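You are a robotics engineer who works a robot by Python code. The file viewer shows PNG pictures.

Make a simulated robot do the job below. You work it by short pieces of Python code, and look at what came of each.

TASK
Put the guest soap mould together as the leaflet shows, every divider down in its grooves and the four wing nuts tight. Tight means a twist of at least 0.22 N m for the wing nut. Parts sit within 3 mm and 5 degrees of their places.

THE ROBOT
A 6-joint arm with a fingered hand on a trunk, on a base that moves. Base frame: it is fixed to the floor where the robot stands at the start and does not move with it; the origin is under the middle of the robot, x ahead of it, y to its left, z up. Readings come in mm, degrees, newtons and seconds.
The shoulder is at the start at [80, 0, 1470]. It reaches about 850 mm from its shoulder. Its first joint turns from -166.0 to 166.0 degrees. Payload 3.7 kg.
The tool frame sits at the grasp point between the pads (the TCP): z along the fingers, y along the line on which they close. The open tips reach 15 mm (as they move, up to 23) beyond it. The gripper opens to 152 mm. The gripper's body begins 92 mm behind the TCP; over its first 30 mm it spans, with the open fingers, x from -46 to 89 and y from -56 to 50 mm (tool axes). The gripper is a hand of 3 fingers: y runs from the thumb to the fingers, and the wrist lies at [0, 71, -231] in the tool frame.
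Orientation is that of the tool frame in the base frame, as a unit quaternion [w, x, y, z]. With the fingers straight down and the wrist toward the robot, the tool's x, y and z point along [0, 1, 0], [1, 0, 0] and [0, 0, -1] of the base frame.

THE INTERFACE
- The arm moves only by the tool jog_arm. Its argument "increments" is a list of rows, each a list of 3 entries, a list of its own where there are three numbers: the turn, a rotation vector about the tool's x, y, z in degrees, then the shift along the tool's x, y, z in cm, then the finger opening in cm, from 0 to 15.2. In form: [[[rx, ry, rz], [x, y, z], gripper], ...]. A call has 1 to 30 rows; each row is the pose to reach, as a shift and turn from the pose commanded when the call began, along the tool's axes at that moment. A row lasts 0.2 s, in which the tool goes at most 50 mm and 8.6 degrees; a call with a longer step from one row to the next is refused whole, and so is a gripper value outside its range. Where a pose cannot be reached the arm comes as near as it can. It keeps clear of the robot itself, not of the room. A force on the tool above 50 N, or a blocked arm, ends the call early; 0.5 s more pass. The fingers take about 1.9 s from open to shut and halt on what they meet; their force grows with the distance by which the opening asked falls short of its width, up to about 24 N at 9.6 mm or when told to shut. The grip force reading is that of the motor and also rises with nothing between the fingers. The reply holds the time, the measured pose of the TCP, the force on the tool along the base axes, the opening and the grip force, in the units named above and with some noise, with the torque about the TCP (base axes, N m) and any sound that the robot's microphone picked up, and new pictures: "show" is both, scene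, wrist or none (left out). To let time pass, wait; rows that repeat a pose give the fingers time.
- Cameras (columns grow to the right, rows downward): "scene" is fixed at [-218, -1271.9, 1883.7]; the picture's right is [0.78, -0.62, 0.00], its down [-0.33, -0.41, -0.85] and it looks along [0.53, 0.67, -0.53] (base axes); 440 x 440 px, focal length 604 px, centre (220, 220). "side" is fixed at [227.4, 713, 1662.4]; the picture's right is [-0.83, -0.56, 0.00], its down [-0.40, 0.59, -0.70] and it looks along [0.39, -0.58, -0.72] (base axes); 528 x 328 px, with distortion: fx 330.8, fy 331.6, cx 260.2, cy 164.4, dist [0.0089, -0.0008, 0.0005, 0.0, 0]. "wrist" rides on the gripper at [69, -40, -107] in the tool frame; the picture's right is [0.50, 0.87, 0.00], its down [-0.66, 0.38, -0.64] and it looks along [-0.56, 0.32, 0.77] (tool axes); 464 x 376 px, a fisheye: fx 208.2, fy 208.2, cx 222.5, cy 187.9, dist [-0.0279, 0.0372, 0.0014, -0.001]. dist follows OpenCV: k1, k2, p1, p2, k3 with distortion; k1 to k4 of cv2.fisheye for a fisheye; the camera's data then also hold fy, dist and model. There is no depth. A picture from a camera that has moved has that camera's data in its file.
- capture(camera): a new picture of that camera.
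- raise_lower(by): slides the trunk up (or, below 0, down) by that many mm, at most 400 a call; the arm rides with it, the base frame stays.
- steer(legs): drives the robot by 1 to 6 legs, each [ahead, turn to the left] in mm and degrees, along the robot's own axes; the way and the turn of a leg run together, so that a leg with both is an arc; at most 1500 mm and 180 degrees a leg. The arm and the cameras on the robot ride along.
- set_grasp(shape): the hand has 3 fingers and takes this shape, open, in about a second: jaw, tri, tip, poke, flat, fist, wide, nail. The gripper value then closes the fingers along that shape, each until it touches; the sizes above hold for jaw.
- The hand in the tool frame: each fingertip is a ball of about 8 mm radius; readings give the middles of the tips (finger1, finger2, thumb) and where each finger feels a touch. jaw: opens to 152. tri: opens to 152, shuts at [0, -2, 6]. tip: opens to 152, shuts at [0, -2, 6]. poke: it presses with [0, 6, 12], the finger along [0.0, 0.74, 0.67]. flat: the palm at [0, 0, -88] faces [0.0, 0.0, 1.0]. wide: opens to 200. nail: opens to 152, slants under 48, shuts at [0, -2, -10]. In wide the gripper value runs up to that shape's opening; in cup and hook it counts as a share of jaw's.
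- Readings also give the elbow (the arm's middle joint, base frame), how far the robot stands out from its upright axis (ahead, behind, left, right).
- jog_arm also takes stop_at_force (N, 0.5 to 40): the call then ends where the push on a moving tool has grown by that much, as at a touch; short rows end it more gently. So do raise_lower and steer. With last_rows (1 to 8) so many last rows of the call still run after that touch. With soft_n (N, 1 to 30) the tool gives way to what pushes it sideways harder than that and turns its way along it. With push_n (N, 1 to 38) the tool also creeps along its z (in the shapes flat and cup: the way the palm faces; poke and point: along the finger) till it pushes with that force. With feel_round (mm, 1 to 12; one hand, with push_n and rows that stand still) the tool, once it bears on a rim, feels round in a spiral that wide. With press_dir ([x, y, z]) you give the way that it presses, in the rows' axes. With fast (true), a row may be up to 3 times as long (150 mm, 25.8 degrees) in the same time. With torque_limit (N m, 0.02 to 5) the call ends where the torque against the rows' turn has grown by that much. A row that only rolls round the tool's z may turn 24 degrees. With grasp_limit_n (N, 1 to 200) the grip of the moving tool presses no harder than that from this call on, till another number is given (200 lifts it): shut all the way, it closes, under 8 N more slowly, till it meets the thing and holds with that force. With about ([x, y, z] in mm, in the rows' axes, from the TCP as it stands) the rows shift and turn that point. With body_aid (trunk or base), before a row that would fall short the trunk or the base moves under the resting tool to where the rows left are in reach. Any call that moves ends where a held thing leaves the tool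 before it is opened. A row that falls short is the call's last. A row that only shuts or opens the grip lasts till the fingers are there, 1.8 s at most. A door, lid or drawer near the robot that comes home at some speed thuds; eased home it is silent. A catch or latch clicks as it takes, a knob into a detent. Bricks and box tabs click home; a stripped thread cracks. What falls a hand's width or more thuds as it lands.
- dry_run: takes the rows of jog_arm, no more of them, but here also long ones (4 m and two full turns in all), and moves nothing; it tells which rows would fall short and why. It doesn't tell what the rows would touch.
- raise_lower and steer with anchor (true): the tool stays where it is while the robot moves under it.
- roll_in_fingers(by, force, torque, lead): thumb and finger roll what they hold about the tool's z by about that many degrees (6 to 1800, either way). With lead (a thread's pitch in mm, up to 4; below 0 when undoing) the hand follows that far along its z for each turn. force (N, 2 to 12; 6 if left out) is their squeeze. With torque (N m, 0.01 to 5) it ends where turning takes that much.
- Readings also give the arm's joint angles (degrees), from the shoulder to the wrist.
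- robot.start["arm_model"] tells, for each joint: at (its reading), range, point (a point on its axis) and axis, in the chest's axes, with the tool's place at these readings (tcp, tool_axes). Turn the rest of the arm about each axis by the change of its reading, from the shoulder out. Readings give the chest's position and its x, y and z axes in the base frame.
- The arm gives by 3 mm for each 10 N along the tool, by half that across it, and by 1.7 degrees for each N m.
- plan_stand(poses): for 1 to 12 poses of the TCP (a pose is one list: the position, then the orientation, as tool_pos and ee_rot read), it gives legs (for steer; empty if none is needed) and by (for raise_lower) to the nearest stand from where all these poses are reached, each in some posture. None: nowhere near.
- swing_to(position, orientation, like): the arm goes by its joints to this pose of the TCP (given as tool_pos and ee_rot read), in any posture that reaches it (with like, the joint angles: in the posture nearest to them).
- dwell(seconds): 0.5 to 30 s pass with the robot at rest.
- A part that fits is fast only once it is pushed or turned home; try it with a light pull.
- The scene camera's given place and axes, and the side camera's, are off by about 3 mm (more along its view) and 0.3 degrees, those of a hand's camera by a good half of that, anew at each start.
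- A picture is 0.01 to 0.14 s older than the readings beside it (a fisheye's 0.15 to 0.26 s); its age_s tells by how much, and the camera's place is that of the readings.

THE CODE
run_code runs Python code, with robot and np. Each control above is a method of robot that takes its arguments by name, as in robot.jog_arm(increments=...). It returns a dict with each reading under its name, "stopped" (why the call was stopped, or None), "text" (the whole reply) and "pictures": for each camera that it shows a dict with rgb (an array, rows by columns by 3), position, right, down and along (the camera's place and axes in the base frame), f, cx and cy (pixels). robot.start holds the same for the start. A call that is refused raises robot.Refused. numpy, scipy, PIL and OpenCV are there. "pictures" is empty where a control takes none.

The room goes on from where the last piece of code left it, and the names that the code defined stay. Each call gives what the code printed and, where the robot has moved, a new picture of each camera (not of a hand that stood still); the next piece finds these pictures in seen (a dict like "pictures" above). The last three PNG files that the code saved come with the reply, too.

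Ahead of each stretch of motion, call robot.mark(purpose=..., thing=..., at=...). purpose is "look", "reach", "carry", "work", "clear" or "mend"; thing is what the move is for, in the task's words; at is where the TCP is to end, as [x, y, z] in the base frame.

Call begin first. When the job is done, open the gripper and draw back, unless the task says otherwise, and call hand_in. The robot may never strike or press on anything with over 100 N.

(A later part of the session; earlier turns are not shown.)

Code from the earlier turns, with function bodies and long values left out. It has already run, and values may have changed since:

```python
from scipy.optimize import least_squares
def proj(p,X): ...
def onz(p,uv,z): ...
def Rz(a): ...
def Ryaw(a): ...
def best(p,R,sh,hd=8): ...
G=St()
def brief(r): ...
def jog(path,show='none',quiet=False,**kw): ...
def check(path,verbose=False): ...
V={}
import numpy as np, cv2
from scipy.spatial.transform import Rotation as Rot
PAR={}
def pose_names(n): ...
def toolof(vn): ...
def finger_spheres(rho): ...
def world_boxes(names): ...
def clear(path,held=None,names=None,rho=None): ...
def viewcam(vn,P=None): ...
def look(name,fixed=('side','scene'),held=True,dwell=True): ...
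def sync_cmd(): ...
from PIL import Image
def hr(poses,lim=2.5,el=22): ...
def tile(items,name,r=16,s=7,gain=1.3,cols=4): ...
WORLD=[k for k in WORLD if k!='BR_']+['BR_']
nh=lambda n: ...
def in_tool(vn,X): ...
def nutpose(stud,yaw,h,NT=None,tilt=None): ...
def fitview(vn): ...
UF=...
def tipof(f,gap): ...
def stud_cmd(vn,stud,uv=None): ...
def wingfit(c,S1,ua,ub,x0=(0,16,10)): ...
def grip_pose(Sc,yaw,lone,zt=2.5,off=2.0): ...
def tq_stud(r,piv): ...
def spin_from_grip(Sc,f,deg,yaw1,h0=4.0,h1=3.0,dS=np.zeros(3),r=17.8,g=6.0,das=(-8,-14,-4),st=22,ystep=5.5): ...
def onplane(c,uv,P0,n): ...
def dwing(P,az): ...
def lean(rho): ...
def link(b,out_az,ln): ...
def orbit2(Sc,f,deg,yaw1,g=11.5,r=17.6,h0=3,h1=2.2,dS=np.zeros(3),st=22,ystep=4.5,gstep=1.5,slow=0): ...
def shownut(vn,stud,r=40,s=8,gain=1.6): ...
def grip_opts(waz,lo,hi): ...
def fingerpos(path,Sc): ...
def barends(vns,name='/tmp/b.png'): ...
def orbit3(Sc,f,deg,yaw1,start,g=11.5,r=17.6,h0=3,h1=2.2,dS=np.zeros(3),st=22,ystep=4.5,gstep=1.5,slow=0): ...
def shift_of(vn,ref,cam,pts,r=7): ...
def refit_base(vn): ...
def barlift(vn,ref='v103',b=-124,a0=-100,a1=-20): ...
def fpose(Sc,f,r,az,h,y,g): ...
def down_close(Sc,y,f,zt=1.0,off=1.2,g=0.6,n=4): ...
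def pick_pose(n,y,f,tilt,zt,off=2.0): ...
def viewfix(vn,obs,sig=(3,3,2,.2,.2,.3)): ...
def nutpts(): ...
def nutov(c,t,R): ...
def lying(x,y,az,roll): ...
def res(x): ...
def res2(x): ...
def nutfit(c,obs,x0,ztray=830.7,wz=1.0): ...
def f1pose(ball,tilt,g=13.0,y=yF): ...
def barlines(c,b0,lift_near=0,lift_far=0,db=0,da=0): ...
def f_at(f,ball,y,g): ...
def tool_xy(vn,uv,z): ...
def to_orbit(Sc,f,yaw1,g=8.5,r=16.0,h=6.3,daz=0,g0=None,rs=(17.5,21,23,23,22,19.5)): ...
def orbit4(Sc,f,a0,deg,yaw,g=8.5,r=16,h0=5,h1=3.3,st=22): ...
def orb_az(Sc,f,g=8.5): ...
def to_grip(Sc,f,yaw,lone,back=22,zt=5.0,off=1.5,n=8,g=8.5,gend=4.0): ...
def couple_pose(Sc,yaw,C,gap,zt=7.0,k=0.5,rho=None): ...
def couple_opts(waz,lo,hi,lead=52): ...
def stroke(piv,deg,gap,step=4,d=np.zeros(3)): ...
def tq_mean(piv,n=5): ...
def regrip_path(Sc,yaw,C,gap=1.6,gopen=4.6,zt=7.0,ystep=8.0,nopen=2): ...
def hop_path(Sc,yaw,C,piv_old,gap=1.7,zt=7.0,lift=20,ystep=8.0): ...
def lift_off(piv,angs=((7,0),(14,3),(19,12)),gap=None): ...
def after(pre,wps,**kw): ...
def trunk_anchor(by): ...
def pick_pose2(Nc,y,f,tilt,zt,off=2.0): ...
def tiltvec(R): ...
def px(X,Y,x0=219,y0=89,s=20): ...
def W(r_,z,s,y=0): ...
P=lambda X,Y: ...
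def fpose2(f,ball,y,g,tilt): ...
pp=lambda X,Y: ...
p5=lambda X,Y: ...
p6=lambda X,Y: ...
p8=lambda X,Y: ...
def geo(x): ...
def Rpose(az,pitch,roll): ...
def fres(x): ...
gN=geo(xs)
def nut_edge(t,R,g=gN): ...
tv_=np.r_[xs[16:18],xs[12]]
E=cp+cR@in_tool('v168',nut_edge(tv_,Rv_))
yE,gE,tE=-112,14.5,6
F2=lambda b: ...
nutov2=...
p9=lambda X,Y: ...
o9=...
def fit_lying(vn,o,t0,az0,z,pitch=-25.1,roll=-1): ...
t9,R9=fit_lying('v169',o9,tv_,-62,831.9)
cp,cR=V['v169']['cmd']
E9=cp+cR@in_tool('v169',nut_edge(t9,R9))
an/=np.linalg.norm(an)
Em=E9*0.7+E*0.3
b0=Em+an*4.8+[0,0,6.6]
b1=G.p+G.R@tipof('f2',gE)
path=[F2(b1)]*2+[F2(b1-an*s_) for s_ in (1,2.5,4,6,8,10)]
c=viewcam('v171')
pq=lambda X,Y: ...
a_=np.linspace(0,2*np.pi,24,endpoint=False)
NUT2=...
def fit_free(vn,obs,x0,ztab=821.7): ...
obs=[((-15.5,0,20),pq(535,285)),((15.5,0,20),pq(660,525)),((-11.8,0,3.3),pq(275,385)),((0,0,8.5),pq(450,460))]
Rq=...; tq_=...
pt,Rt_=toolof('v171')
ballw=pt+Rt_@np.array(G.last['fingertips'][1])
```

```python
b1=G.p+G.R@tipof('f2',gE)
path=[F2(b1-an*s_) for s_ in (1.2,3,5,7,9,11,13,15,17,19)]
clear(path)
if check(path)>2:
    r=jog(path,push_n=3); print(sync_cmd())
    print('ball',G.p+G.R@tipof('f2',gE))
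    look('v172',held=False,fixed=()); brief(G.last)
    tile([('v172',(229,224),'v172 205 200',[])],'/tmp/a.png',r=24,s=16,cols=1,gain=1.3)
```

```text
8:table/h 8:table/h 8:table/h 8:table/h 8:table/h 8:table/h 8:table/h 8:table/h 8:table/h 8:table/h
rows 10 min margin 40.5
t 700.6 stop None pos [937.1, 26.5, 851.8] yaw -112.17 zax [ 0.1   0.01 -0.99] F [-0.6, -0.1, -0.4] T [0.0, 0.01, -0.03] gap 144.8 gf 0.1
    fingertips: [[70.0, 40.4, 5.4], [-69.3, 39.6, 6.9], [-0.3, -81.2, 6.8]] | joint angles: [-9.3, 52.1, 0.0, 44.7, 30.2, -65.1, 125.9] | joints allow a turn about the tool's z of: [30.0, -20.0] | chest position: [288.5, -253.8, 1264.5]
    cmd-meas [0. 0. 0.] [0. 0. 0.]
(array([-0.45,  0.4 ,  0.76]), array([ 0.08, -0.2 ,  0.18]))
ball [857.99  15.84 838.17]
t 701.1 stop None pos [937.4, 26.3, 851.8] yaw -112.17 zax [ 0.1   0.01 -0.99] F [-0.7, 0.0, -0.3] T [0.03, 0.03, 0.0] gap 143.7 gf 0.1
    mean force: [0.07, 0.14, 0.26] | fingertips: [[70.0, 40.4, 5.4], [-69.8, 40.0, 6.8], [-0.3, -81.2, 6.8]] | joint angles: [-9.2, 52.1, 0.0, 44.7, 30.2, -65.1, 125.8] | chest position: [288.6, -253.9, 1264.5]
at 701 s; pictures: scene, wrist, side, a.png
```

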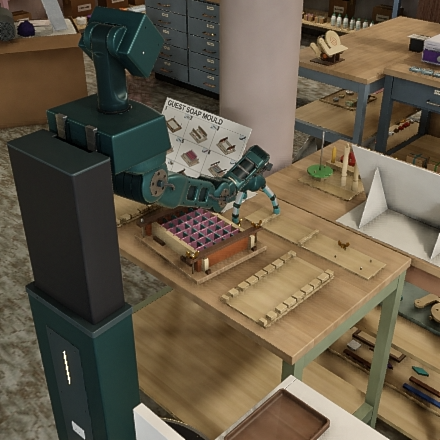

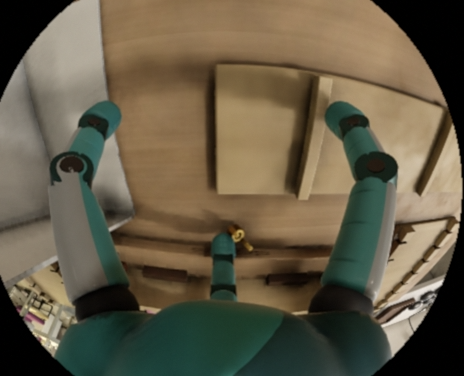

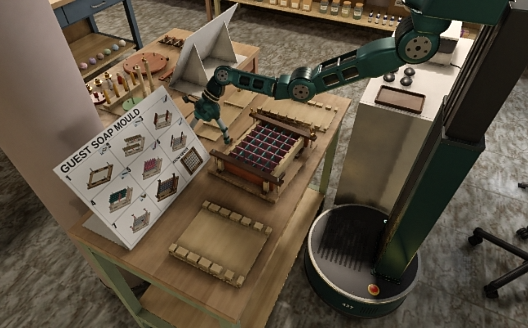

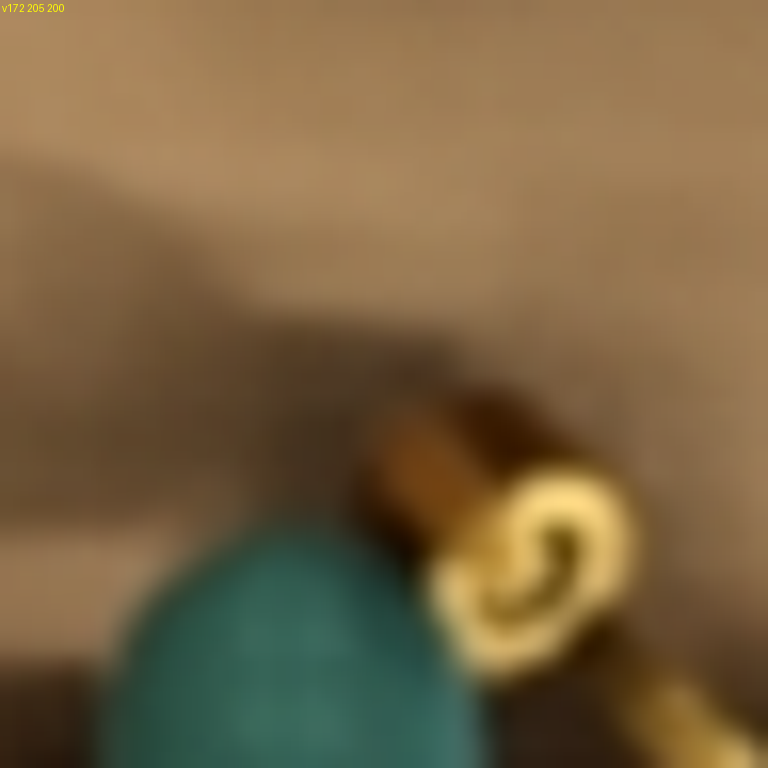

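```python
tile([('v172',(239,238),'v172 215 214',[])],'/tmp/a.png',r=24,s=20,cols=1,gain=1.5)
ims=[np.array(Image.fromarray(V['v168c']['rgb'][195:245,215:275]).resize((720,600),Image.BICUBIC)),np.array(Image.fromarray(seen['scene']['rgb'][195:245,215:275]).resize((720,600),Image.BICUBIC))]
Image.fromarray(np.hstack(ims)).save('/tmp/b.png')
```

```text
at 701 s; pictures: a.png, b.png
```

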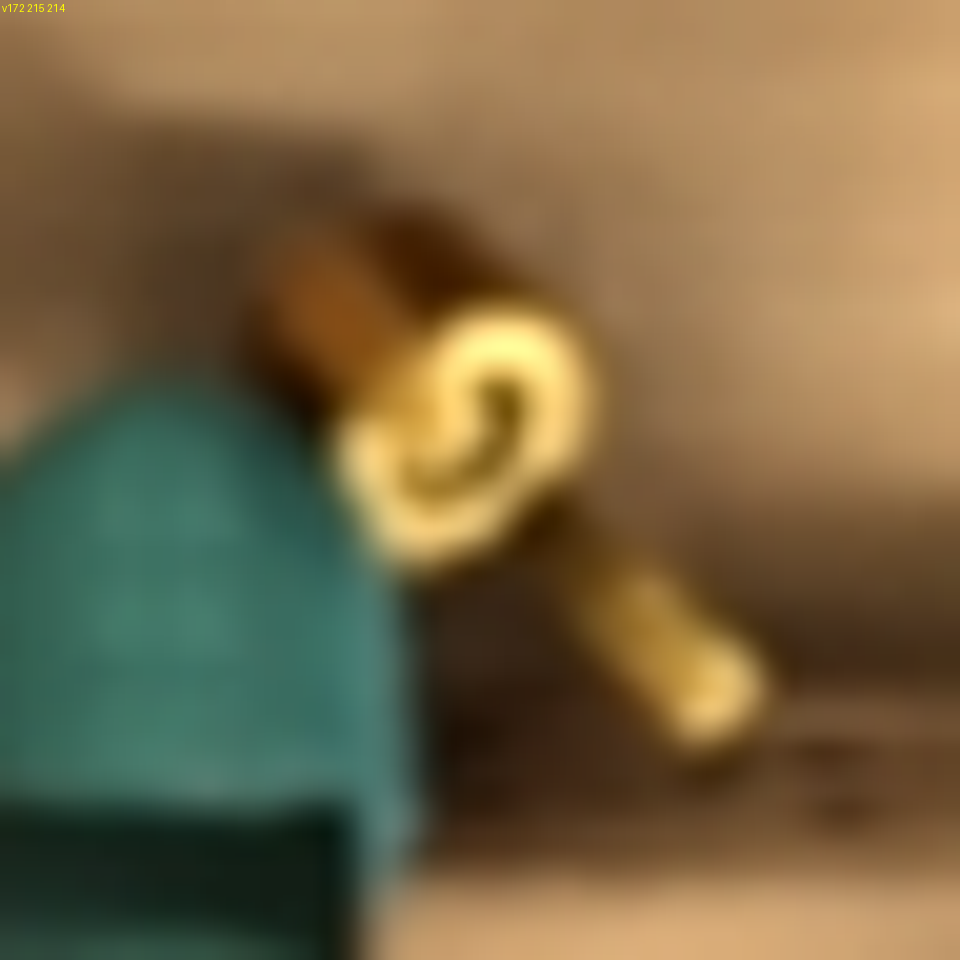

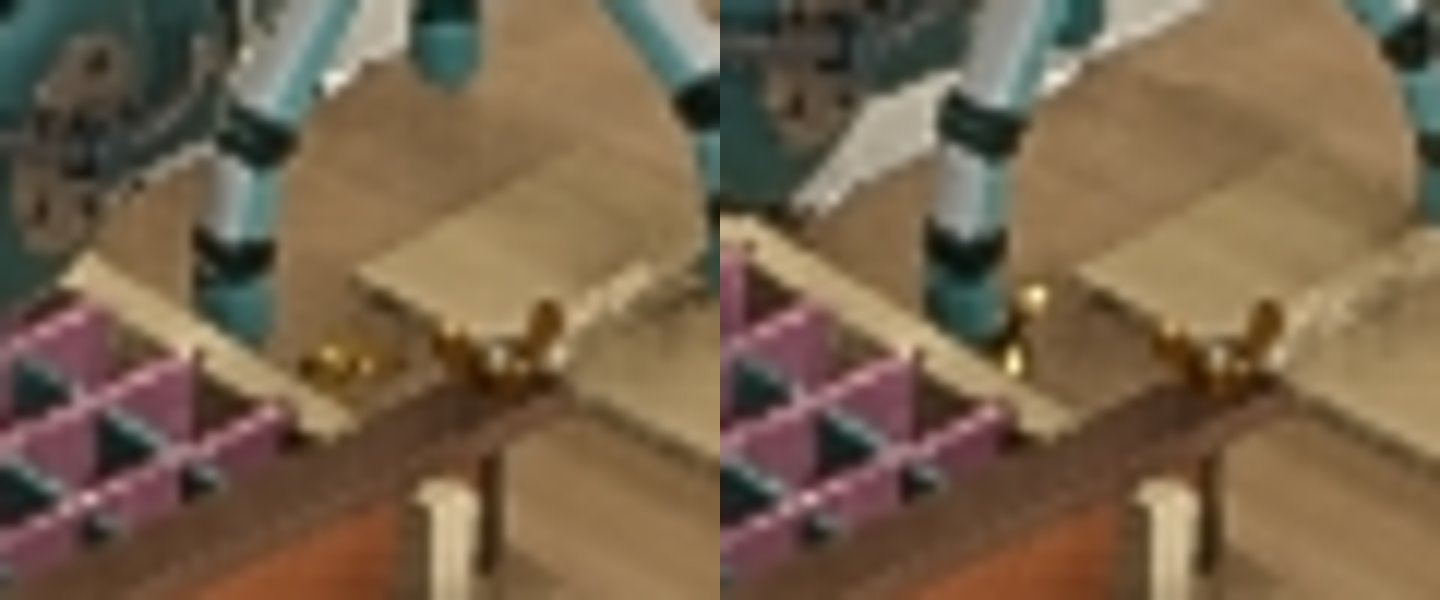

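```python
for k,k0 in zip(pose_names('Vv172'),pose_names('Vv166')): PAR[k]=PAR[k0]
c=viewcam('v172'); pq=lambda X,Y:px(X,Y,215,214,20)
def Rup(az,tx,ty): return Rot.from_rotvec(np.radians([tx,ty,0])).as_matrix()@Rz(az)
def fit_up(vn,obs,x0,ztab=821.7,wt=0.02):
    cc=viewcam(vn)
    def f(x):
        R=Rup(*x[3:]); t=x[:3]
        return np.r_[np.concatenate([proj(cc,t+R@np.array(P_,float))[0]-u for P_,u in obs]),(NUT2@R.T+t)[:,2].min()-ztab,x[4:]*wt]
    s=least_squares(f,x0,loss='soft_l1'); print(s.x.round(1),s.fun.round(1)); return s.x[:3],Rup(*s.x[3:])
obs=[((0,0,8.5),pq(465,435)),((-15.3,0,20),pq(715,700)),((15.3,0,20),pq(385,385)),((11.8,0,3.3),pq(320,262))]
for wt in (0.02,1):
    tu,Ru=fit_up('v172',obs,np.r_[860,0,822,45,0,0],wt=wt)
    if wt<1: tu1,Ru1=tu,Ru
pt,Rt_=toolof('v172'); ballw=pt+Rt_@np.array(G.last['fingertips'][1]); print('ball',ballw,Ru.T@(ballw-tu),Ru1.T@(ballw-tu1))
tile([('v172',(239,238),'',nutov2(c,tu1,Ru1)),('v172',(239,238),'',nutov2(c,tu,Ru))],'/tmp/a.png',r=24,s=16,cols=2,gain=1.5)
```

```text
[858.9   5.5 823.8  42.5  18.3  13.7] [ 0.1 -0.2  0.6  1.4  0.2  0.3 -1.4 -1.2 -0.2  0.4  0.3]
[860.7   1.4 821.5  49.7   0.4   0.3] [ 1.5 -1.2 -0.3  2.1 -4.6  2.1  0.6 -2.8 -0.2  0.4  0.3]
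ball [857.06  17.64 837.01] [10.04 13.39 15.35] [ 7.25 14.43  7.93]
at 701 s; pictures: a.png
```

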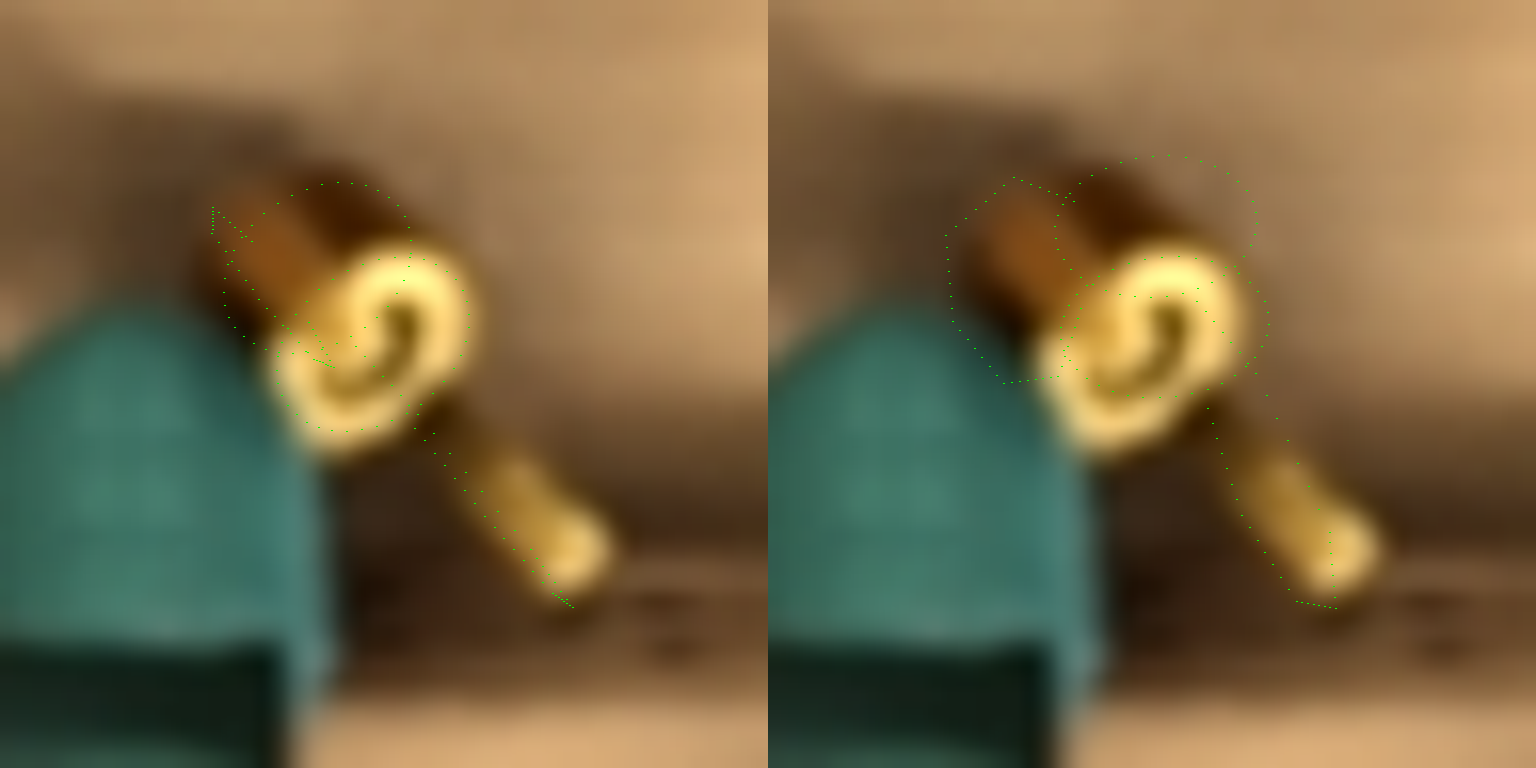

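```python
def lone_tilt(f,t):
    # tool-frame rotation so that finger f is the lowest
    return Rot.from_rotvec(np.radians(t)*np.cross(UF[f],[0,0,1.])).as_matrix()
def pick3(N,y,f,t,zt,off=2.0):
    R=Ryaw(y)@lone_tilt(f,t); return N-R@(UF[f]*off+[0,0,zt]),R
p,R=pick3(np.array([880,0,830.5]),-108,'f1',4.5,6); print([(p+R@tipof(k,2.6)).round(1) for k in UF])
for x,y_,yaw,f in ((875,2,-48,'th'),(885,0,-108,'f1'),(880,2,-60,'th'),(882,0,-120,'f1')):
    N_=np.array([x,y_,830.5]); ps=[pick3(N_,yaw,f,4.5,z) for z in (5,30)]
    print(x,yaw,f,hr(ps)); sv=(G.p,G.R,G.gap); G.p,G.R,G.gap=ps[0][0],ps[0][1],2.6
    clear([(ps[0][0],ps[0][1],2.6)],names=WORLD); 
    S=finger_spheres([21]*3); X=S[:,:3]@ps[0][1].T+ps[0][0]
    for nm,t,Rb_,lo,hi in world_boxes(WORLD):
        if nm in('base','tray','rib','eL','eR','wF','wN'):
            Y=(X-t)@Rb_; d=np.linalg.norm(np.maximum(0,np.maximum(lo-Y,Y-hi)),axis=1)-S[:,3]
            if d.min()<15: print('   ',nm,round(d.min(),1))
    G.p,G.R,G.gap=sv
    Tl=lone_tilt(f,4.5); NT_=UF[f]*2+[0,0,6]+Tl.T@[0,0,8.5]
    for h in (1350,1400,1440,1475):
        s=np.r_[G.sh[:2],h]; ok=[]
        for yy in range(10,-130,-2):
            rs=[best(*nutpose('SNL',yy,hh,NT_,Tl),s,G.hd) for hh in (-10,13)]
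            if all(q is not None and m>2.5 and q[2]>20 for m,q in rs): ok.append(yy)
            elif ok: break
        print('   SNL',h,(ok[0],ok[-1]) if ok else None)
```

```text
[array([892.7, -14.1, 829. ]), array([858.1,  -2.9, 831.5]), array([885.2,  21.4, 831.5])]
875 -48 th (1209, 1239)
-3:table/h
    base 8.1
   SNL 1350 (-50, -106)
   SNL 1400 (-34, -108)
   SNL 1440 (-20, -110)
   SNL 1475 (-6, -110)
885 -108 f1 (909, 1349)
-3:table/h
    base 7.9
   SNL 1350 (-48, -106)
   SNL 1400 (-36, -110)
   SNL 1440 (-24, -112)
   SNL 1475 (-12, -112)
880 -60 th (1179, 1259)
-3:table/h
   SNL 1350 (-50, -106)
   SNL 1400 (-34, -108)
   SNL 1440 (-20, -110)
   SNL 1475 (-6, -110)
882 -120 f1 (909, 1379)
-3:table/h
    base 5.2
   SNL 1350 (-48, -106)
   SNL 1400 (-36, -110)
   SNL 1440 (-24, -112)
   SNL 1475 (-12, -112)
at 701 s; pictures: none, as the robot has not moved
```

```python
b1=G.p+G.R@tipof('f2',gE); d135=np.array([-0.707,0.707,0])
path=[F2(b1+d135*s_+[0,0,z]) for s_,z in ((1.5,0),(3.5,-1),(5.5,-2.5),(6.5,-4))]
clear(path)
if check(path)>2:
    r=jog(path,stop_at_force=3)
    if r['stopped']: print(sync_cmd())
    print('ball',G.p+G.R@tipof('f2',gE))
    look('v173',held=False,fixed=()); brief(G.last)
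    tile([('v173',(239,238),'v173 215 214',[])],'/tmp/a.png',r=24,s=20,cols=1,gain=1.5)
```

```text
6:table/h 5:table/h 4:table/h 2:table/h
rows 4 min margin 42.7
t 702.2 stop None pos [931.3, 31.0, 848.8] yaw -112.17 zax [ 0.1   0.01 -0.99] F [0.6, 0.4, -0.2] T [0.03, 0.02, 0.0] gap 143.7 gf 0.0
    fingertips: [[70.0, 40.4, 5.4], [-70.0, 39.5, 6.0], [-0.3, -81.2, 6.8]] | joint angles: [-9.8, 51.1, 0.0, 45.7, 29.9, -64.8, 126.5] | joints allow a turn about the tool's z of: [30.0, -20.0] | chest position: [288.6, -253.8, 1264.5]
    cmd-meas [ 0.76  0.49 -0.25] [-0.01 -0.06  0.17]
ball [853.4   20.43 834.17]
t 702.7 stop None pos [931.3, 30.9, 848.9] yaw -112.17 zax [ 0.1   0.01 -0.99] F [0.0, 0.4, -0.5] T [-0.01, 0.02, -0.02] gap 143.7 gf 0.0
    mean force: [0.18, -0.19, -0.03] | fingertips: [[70.0, 40.4, 5.4], [-70.0, 39.5, 6.0], [-0.3, -81.2, 6.8]] | joint angles: [-9.8, 51.2, 0.0, 45.7, 29.9, -64.8, 126.5] | chest position: [288.6, -253.9, 1264.5]
at 703 s; pictures: scene, wrist, side, a.png
```

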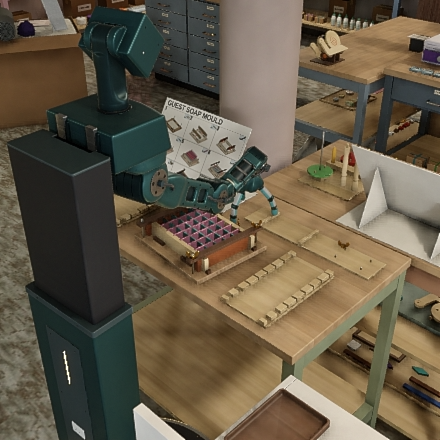

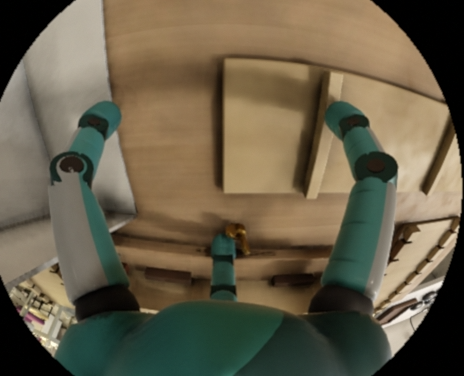

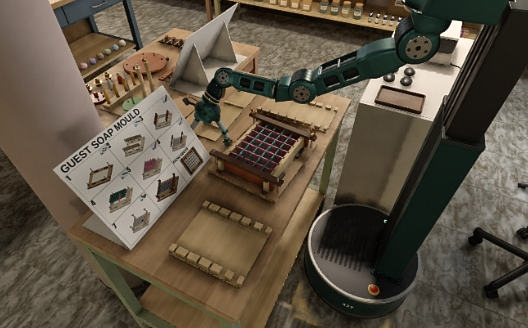

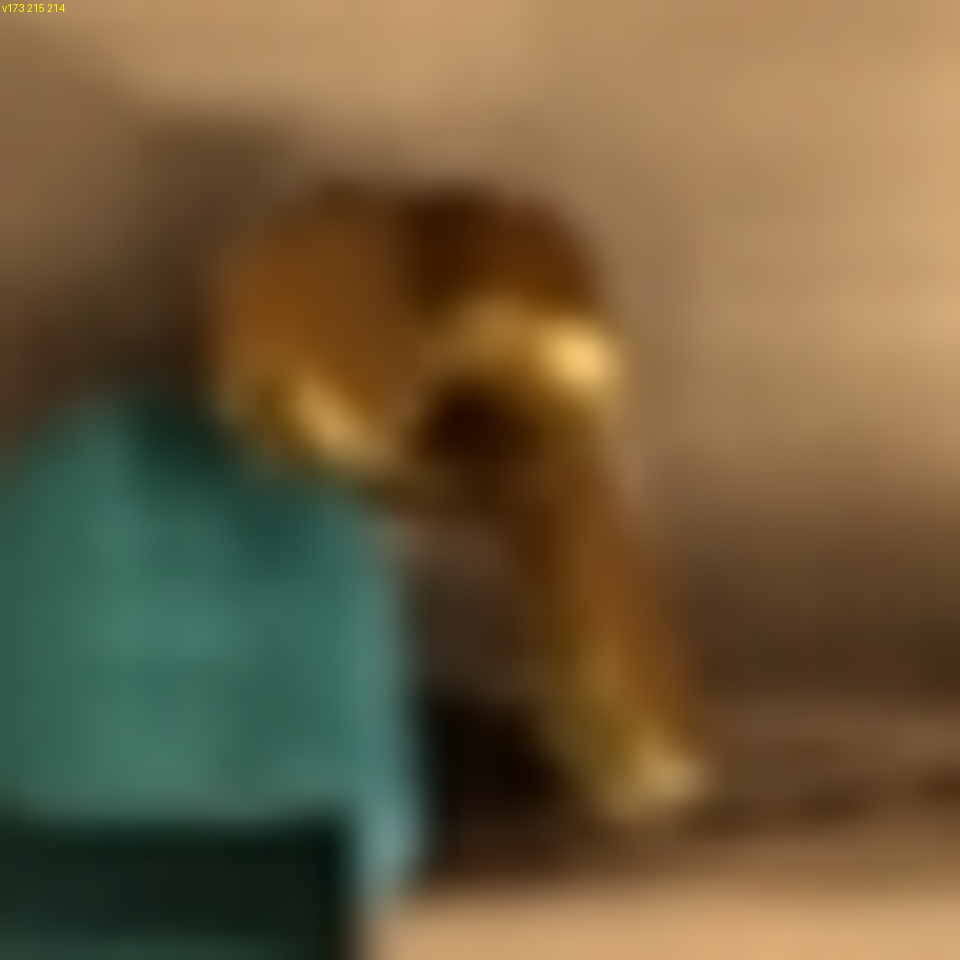

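```python
for k,k0 in zip(pose_names('Vv173'),pose_names('Vv166')): PAR[k]=PAR[k0]
c=viewcam('v173')
obs=[((0,0,8.5),pq(480,410)),((-15.3,0,20),pq(648,788)),((15.3,0,20),pq(290,425)),((11.8,0,3.3),pq(345,190))]
for wt in (0.02,1): tu,Ru=fit_up('v173',obs,np.r_[860,0,822,45,0,0],wt=wt)
cp,cR=V['v173']['cmd']; Nc=cp+cR@in_tool('v173',tu); b1=G.p+G.R@tipof('f2',gE); d=b1-Nc; print(Nc,b1,np.hypot(*d[:2]),np.degrees(np.arctan2(d[1],d[0])))
tile([('v173',(239,238),'',nutov2(c,tu,Ru))],'/tmp/a.png',r=24,s=16,cols=1,gain=1.5)
```

```text
[860.5   8.2 822.1  41.9  -2.7  -3. ] [ 0.   0.4 -0.  -0.2 -0.  -0.   0.  -0.2  0.  -0.1 -0.1]
[859.4   8.7 821.8  41.4  -0.2  -0.1] [-0.3  0.6  0.2 -0.2  0.5 -0.4 -0.5  0.1  0.  -0.2 -0.1]
[861.31   6.47 822.64] [853.4   20.43 834.17] 16.05238999209203 119.52809079992032
at 703 s; pictures: a.png
```

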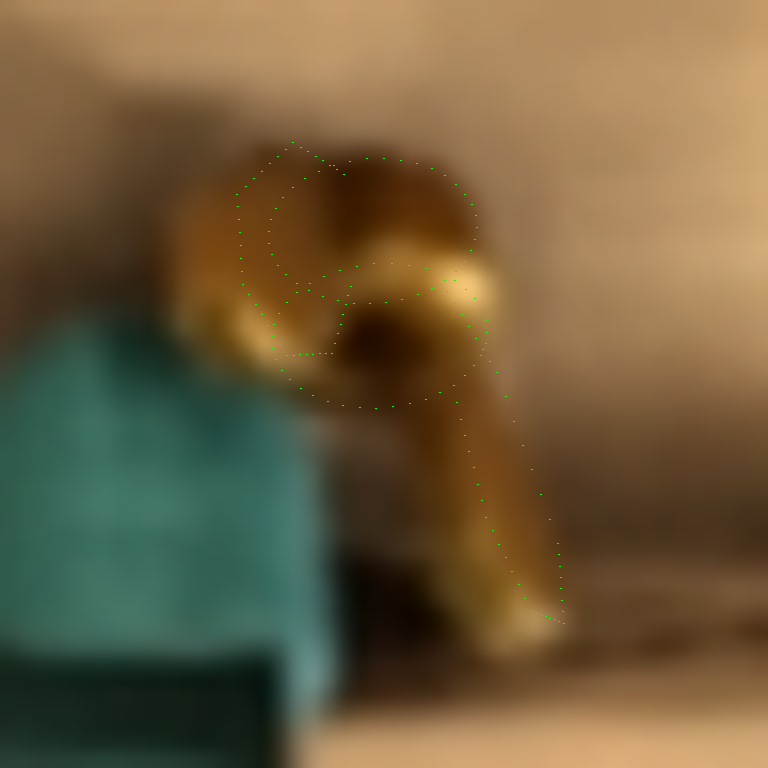

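```python
u=lambda a:np.array([np.cos(np.radians(a)),np.sin(np.radians(a)),0]); N0=np.r_[Nc[:2],832.7]
path=[F2(N0+16.2*u(130)+[0,0,0.6]),F2(N0+16*u(140)),F2(N0+14.6*u(142))]+[F2(N0+(14.2-s_)*u(142)) for s_ in (2,5,9,13,17,21,24.5,27)]
clear(path)
if check(path)>2:
    r=jog(path,stop_at_force=3)
    if r['stopped']: print(sync_cmd())
    print('ball',G.p+G.R@tipof('f2',gE))
    look('v174',held=False,fixed=()); brief(G.last)
    tile([('v174',(235,234),'v174 211 210',[])],'/tmp/a.png',r=24,s=20,cols=1,gain=1.5)
```

```text
1:table/h 1:table/h 1:table/h 1:table/h 1:table/h 1:table/h 1:table/h 1:table/h 1:table/h 1:table/h 1:table/h
rows 11 min margin 35.6
t 705.4 stop None pos [950.3, 9.1, 847.2] yaw -112.17 zax [ 0.1   0.01 -0.99] F [0.2, 0.1, -0.8] T [-0.05, 0.02, -0.04] gap 143.7 gf 0.0
    fingertips: [[70.0, 40.4, 5.4], [-70.0, 39.5, 6.0], [-0.3, -81.2, 6.8]] | joint angles: [-7.1, 54.8, 0.0, 37.9, 32.3, -62.6, 121.5] | joints allow a turn about the tool's z of: [30.0, -10.0] | chest position: [288.6, -253.9, 1264.5]
    cmd-meas [-0.24  0.54 -0.12] [-0.01 -0.06  0.17]
ball [871.4   -1.41 832.7 ]
t 706.0 stop None pos [950.3, 9.1, 847.0] yaw -112.17 zax [ 0.1   0.01 -0.99] F [0.6, 0.2, 1.6] T [-0.03, 0.02, 0.0] gap 143.7 gf 0.0
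    mean force: [-0.19, -0.09, 0.28] | fingertips: [[70.0, 40.4, 5.4], [-70.0, 39.5, 6.0], [-0.3, -81.2, 6.8]] | joint angles: [-7.1, 54.8, 0.0, 37.8, 32.3, -62.6, 121.5] | chest position: [288.6, -253.9, 1264.5]
at 706 s; pictures: scene, wrist, side, a.png
```

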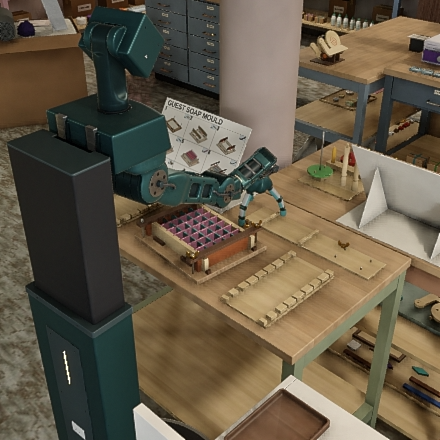

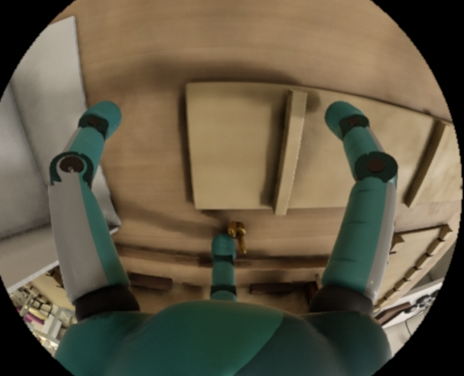

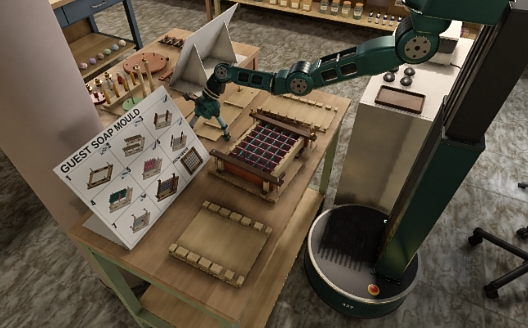

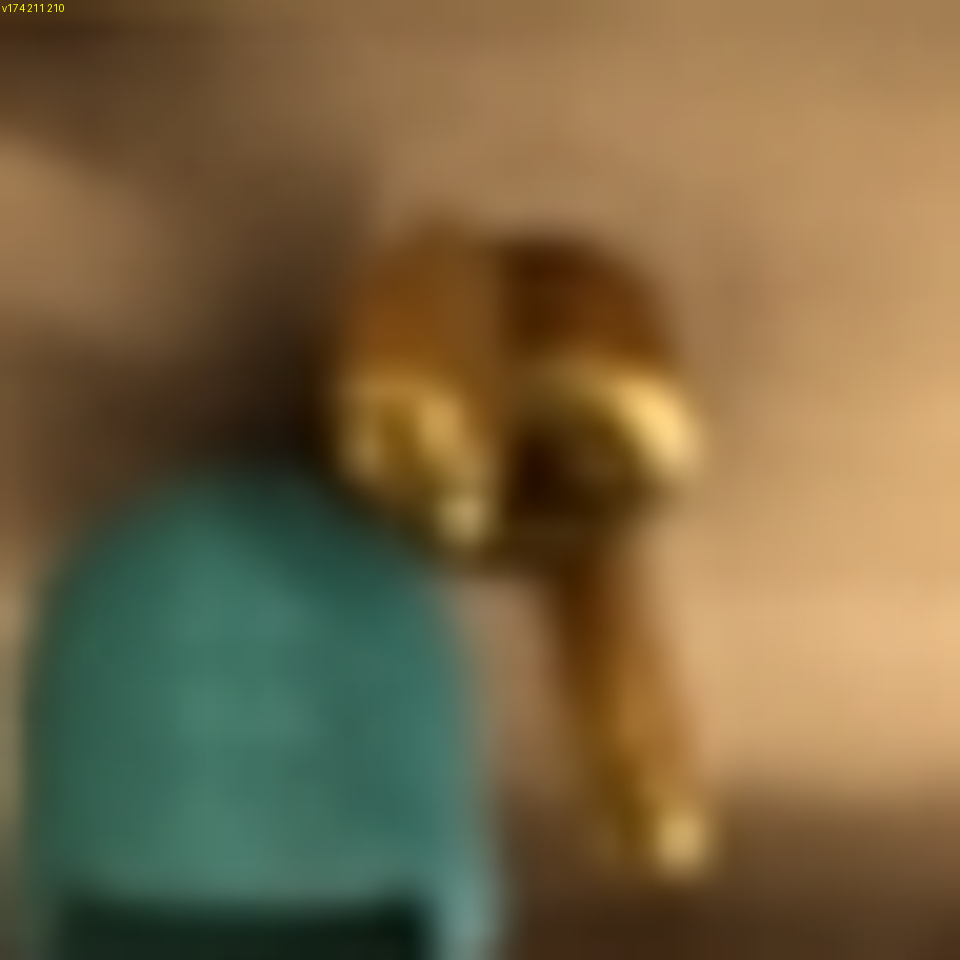

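```python
for k,k0 in zip(pose_names('Vv174'),pose_names('Vv166')): PAR[k]=PAR[k0]
c=viewcam('v174'); pq=lambda X,Y:px(X,Y,211,210,20)
obs=[((0,0,8.5),pq(555,465)),((-15.3,0,20),pq(660,850)),((15.3,0,20),pq(415,455)),((11.8,0,3.3),pq(445,220))]
for wt in (0.02,1): tu,Ru=fit_up('v174',obs,np.r_[880,-8,822,40,0,0],wt=wt)
cp,cR=V['v174']['cmd']; Nc=cp+cR@in_tool('v174',tu+[0,0,8.5]); waz=np.degrees(np.arctan2(Ru[1,0],Ru[0,0])); print(Nc,waz,grip_opts(waz,-150,-60))
yP=grip_opts(waz,-150,-90)[0][0]
pg,Rg=pick3(Nc,yP,'f1',4.5,5.5)
b1=G.p+G.R@tipof('f2',gE)
pre=[F2(b1+u(150)*3+[0,0,5]),F2(b1+u(150)*5+[0,0,18])]
path=pre+after(pre,[(pg+[34,12,36],yP,7.0,tiltvec(Rg)*0.3+tiltvec(G.R)*0.7),(pg+[0,0,30],yP,2.6,tiltvec(Rg))],step=25,auto=False)
clear(path); print([(p.round(0).tolist(),round(g,1),(p+R@tipof('f2',g)).round(0).tolist()) for p,R,g in path]); check(path); clear([(pg+[0,0,10],Rg,2.6),(pg,Rg,2.6)])
```

```text
[880.4 -12.2 822.1  31.8  -2.4  -3.2] [-0.4  0.1  0.2 -0.1 -0.1 -0.   0.3  0.   0.  -0.  -0.1]
[879.3 -11.8 821.7  31.5  -0.1  -0.2] [-0.7  0.3  0.4  0.   0.4 -0.6 -0.2  0.2  0.  -0.1 -0.2]
[880.06 -14.62 828.53] 31.52524065608229 [(-118.5, 'f1')]
2:table/h 10:table/h 19:table/h 21:table/h 23:table/h 25:table/h 27:table/h 27:base/h 24:base/h 20:base/h 19:base/h
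[([947.0, 11.0, 852.0], 14.5, [869.0, 0.0, 838.0]), ([946.0, 12.0, 865.0], 14.5, [867.0, 1.0, 851.0]), ([942.0, 11.0, 866.0], 13.7, [867.0, 1.0, 852.0]), ([936.0, 8.0, 867.0], 12.2, [868.0, 1.0, 854.0]), ([929.0, 5.0, 868.0], 10.6, [869.0, 0.0, 857.0]), ([922.0, 2.0, 869.0], 9.0, [869.0, -1.0, 859.0]), ([914.0, -1.0, 869.0], 7.5, [869.0, -2.0, 860.0]), ([904.0, -4.0, 868.0], 5.9, [867.0, -5.0, 861.0]), ([893.0, -9.0, 867.0], 4.3, [863.0, -9.0, 861.0]), ([883.0, -12.0, 865.0], 3.1, [860.0, -12.0, 860.0]), ([879.0, -13.0, 864.0], 2.6, [858.0, -13.0, 859.0])]
rows 11 min margin 31.9
5:table/h -4:table/h
at 706 s; pictures: none, as the robot has not moved
```

```python
robot.mark(purpose='reach',thing='third wing nut',at=[879,-13,836])
r=jog(path,stop_at_force=4)
if r['stopped']: print(sync_cmd())
look('v175',held=False,fixed=()); brief(G.last); fitview('v175')
c=viewcam('v175'); uv=proj(c,tu+[0,0,8.5])[0]; print(uv,[round(PAR[k],2) for k in pose_names('Vv175')])
tile([('v175',uv,'v175 %d %d'%(int(uv[0])-30,int(uv[1])-30),[]),('v175',uv,'',nutov2(c,tu,Ru))],'/tmp/a.png',r=30,s=12,cols=2,gain=1.5)
```

```text
t 710.2 stop None pos [879.7, -12.6, 864.6] yaw -118.38 zax [-0.04  0.07 -1.  ] F [0.3, -0.5, -0.3] T [-0.03, 0.0, 0.01] gap 30.4 gf 0.0
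    fingertips: [[19.2, 11.2, 6.0], [-20.2, 11.5, 5.4], [0.2, -22.0, 5.6]] | joint angles: [-5.4, 41.4, 0.0, 69.5, 31.2, -81.3, 140.1] | joints allow a turn about the tool's z of: [30.0, -60.0] | chest position: [288.6, -254.0, 1264.5]
    cmd-meas [-0.45 -0.69 -0.43] [-0.18  0.06 -0.12]
t 710.7 stop None pos [879.6, -12.4, 864.4] yaw -118.38 zax [-0.04  0.07 -1.  ] F [0.0, 0.0, 0.1] T [0.0, 0.01, -0.01] gap 25.9 gf 0.0
    mean force: [-0.32, -0.01, -0.23] | fingertips: [[19.2, 11.2, 6.0], [-19.3, 10.6, 6.3], [-0.4, -21.8, 6.7]] | joint angles: [-5.4, 41.4, 0.0, 69.5, 31.2, -81.3, 140.1] | chest position: [288.6, -254.0, 1264.5]
scores [1750, 1715, 1714, 1710, 1684, 1676]
n 486 median |r| 0.34 
[227.58 146.16] [np.float64(-1.38), np.float64(2.39), np.float64(-0.13), np.float64(-0.11), np.float64(-0.05), np.float64(0.11)]
at 711 s; pictures: scene, wrist, side, a.png
```

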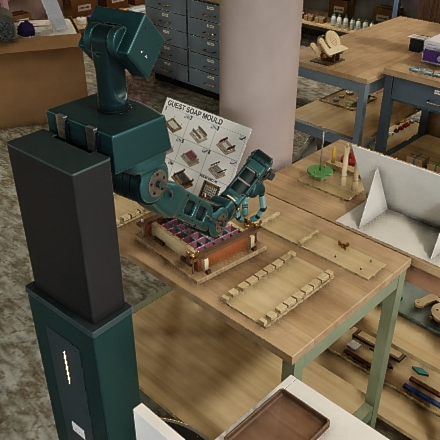

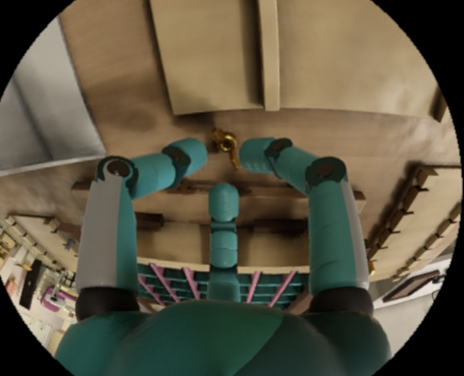

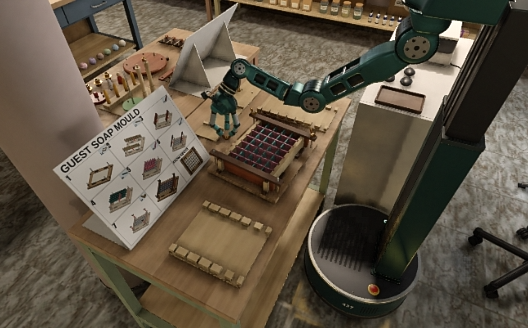

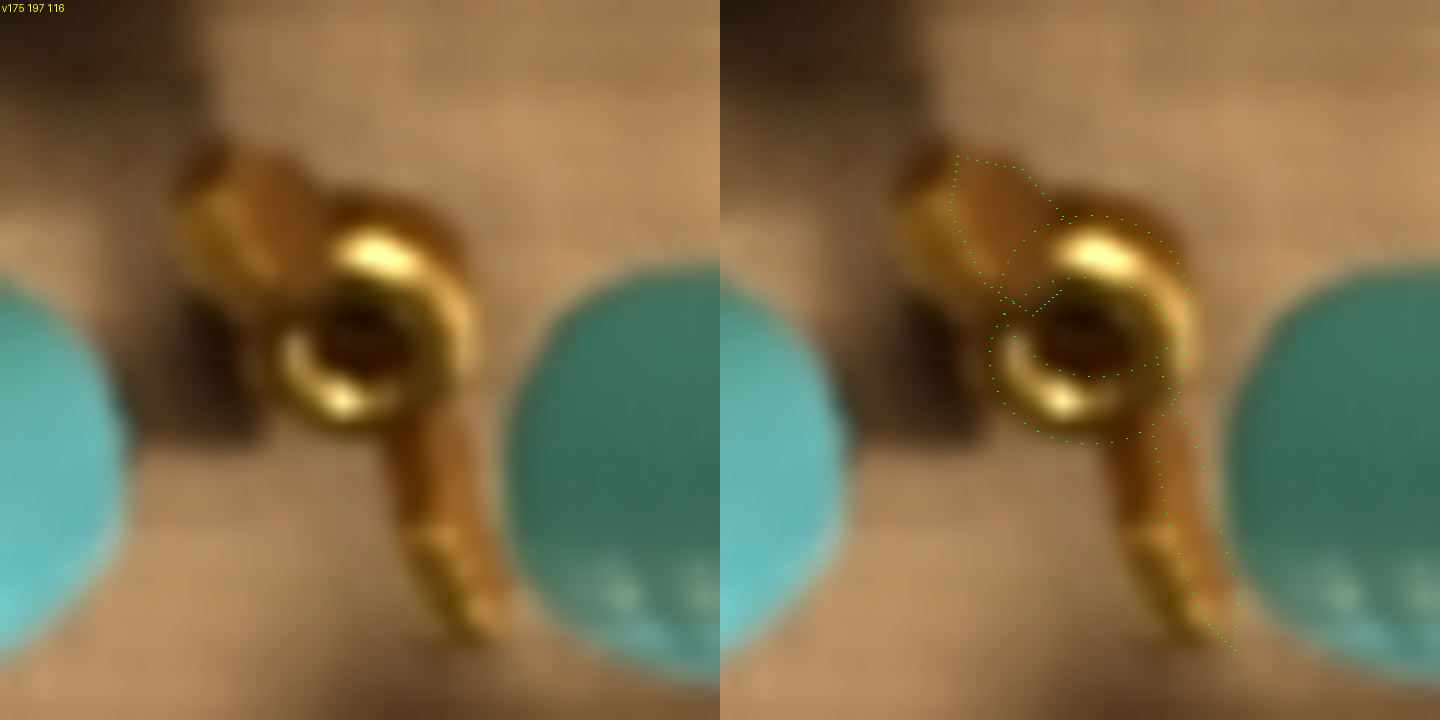

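```python
N=onz(c,(226.6,144.3),830.5)[0]; cp,cR=V['v175']['cmd']; Nc=cp+cR@in_tool('v175',N); print(N,Nc)
print(wingfit(c,N,np.array([197+212/12,116+232/12]),np.array([197+465/12,116+600/12])))
pg,Rg=pick3(Nc,yP,'f1',4.5,5.5)
path=[(pg+[0,0,z],Rg,2.6) for z in (24,17,11,7,4,2,0,-2)]
if check(path)>2:
    r=jog(path,stop_at_force=3)
    if r['stopped']: print(sync_cmd())
    print(G.p-pg)
    look('v176',held=False,fixed=()); brief(G.last)
    tile([('v176',(225,170),'v176 185 130',[]),('v162',(225,170),'v162',[])],'/tmp/a.png',r=40,s=9,cols=2,gain=1.7)
```

```text
[881.01 -10.99 830.5 ] [882.25 -14.21 830.21]
(array([32.8, 14.8, 10. ]), array([0.12, 0.01, 0.13, 0.02]))
rows 8 min margin 32.6
t 713.1 stop stopped in row 8: the force on the tool changed by as much as was asked; the commanded pose now lies on the row's line, as far along as the tool got pos [880.6, -13.0, 836.5] yaw -118.38 zax [-0.04  0.07 -1.  ] F [0.4, 0.6, 1.3] T [-0.02, -0.04, 0.0] gap 25.5 gf 0.1
    fingertips: [[18.0, 10.1, 6.2], [-19.3, 10.6, 6.3], [0.7, -21.0, 7.4]] | touch: [[15.9, 11.2, 14.3], -, -] | joint angles: [-5.3, 40.7, 0.0, 64.6, 31.8, -76.6, 137.0] | joints allow a turn about the tool's z of: [30.0, -50.0] | chest position: [288.3, -254.0, 1264.5] | stopped in row 8: the force on the tool changed by as much as was asked; the commanded pose now lies on the row's line, as far along as the tool got
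    cmd-meas [0. 0. 0.] [0. 0. 0.]
(array([ 0.95, -0.05,  0.57]), array([-0.14,  0.19, -0.11]))
[ 0.12 -0.18  1.23]
t 713.6 stop None pos [880.6, -12.9, 836.8] yaw -118.27 zax [-0.04  0.07 -1.  ] F [-0.6, 0.4, 2.5] T [-0.07, -0.01, -0.01] gap 24.8 gf 0.0
    mean force: [-0.06, 0.25, 1.66] | fingertips: [[18.0, 10.1, 6.2], [-19.3, 10.6, 6.3], [0.7, -21.0, 7.4]] | touch: [[15.6, 11.7, 16.5], -, -] | joint angles: [-5.3, 40.7, 0.0, 64.6, 31.8, -76.6, 137.0] | chest position: [288.3, -254.0, 1264.5]
at 714 s; pictures: scene, wrist, side, a.png
```

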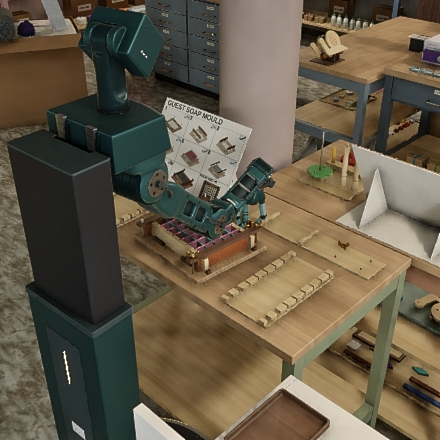

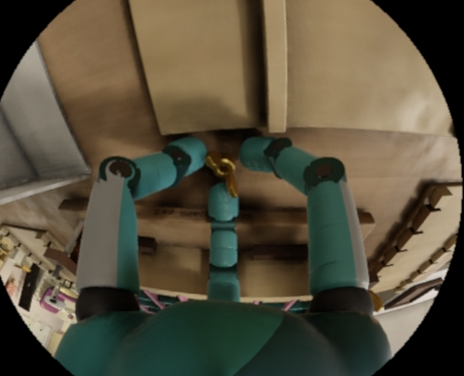

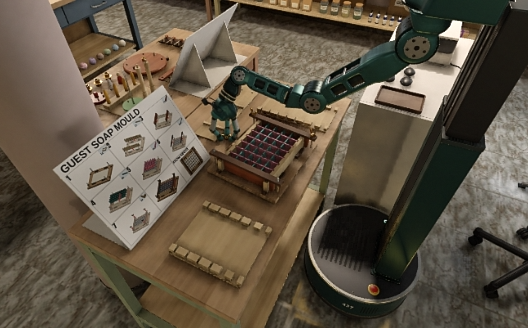

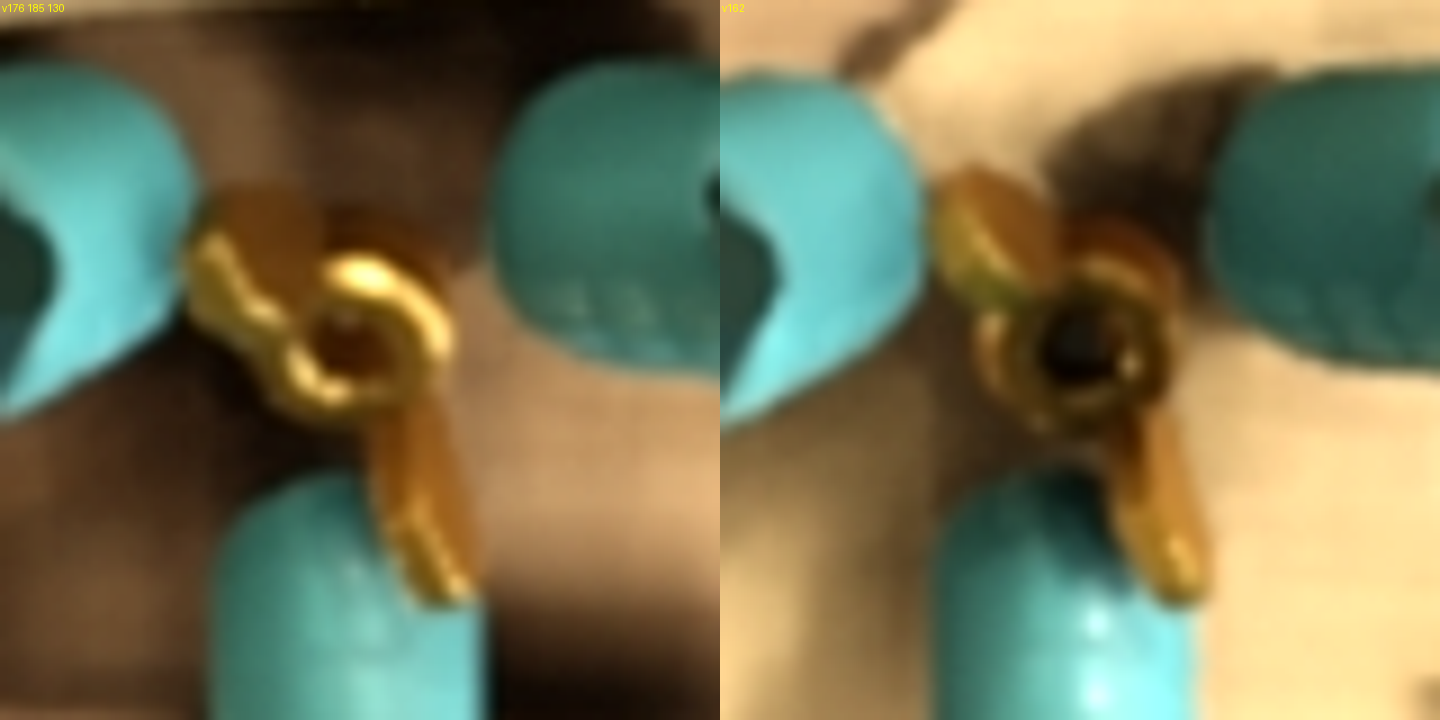

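```python
p=G.p+[0,0,-1.0]
r=jog([(p,G.R.copy(),2.6)]*2+[(p+[0,0,-0.6],G.R.copy(),0.0)]*5,push_n=5,grasp_limit_n=4.5)
print(sync_cmd())
look('v177',held=False,fixed=(),dwell=False)
tile([('v177',(225,170),'v177 185 130',[]),('v163',(225,170),'v163',[])],'/tmp/a.png',r=40,s=9,cols=2,gain=1.7)
```

```text
t 715.8 stop None pos [880.8, -13.2, 836.5] yaw -118.16 zax [-0.03  0.07 -1.  ] F [0.4, -1.5, 6.0] T [-0.09, -0.05, 0.04] gap 8.1 gf 4.1
    mean force: [0.57, -1.0, 4.94] | fingertips: [[13.9, 8.5, 6.4], [-11.1, 6.3, 6.2], [0.5, -11.2, 5.9]] | touch: [[9.2, 6.8, 9.4], [-4.8, 4.9, 6.3], [0.6, -4.9, 6.9]] | joint angles: [-5.3, 40.6, 0.0, 64.6, 31.7, -76.4, 136.9] | joints allow a turn about the tool's z of: [30.0, -50.0] | chest position: [287.8, -254.5, 1264.6]
    cmd-meas [0. 0. 0.] [0. 0. 0.]
(array([ 0.46,  0.52, -1.84]), array([-0.1 ,  0.4 , -0.33]))
at 716 s; pictures: scene, wrist, side, a.png
```

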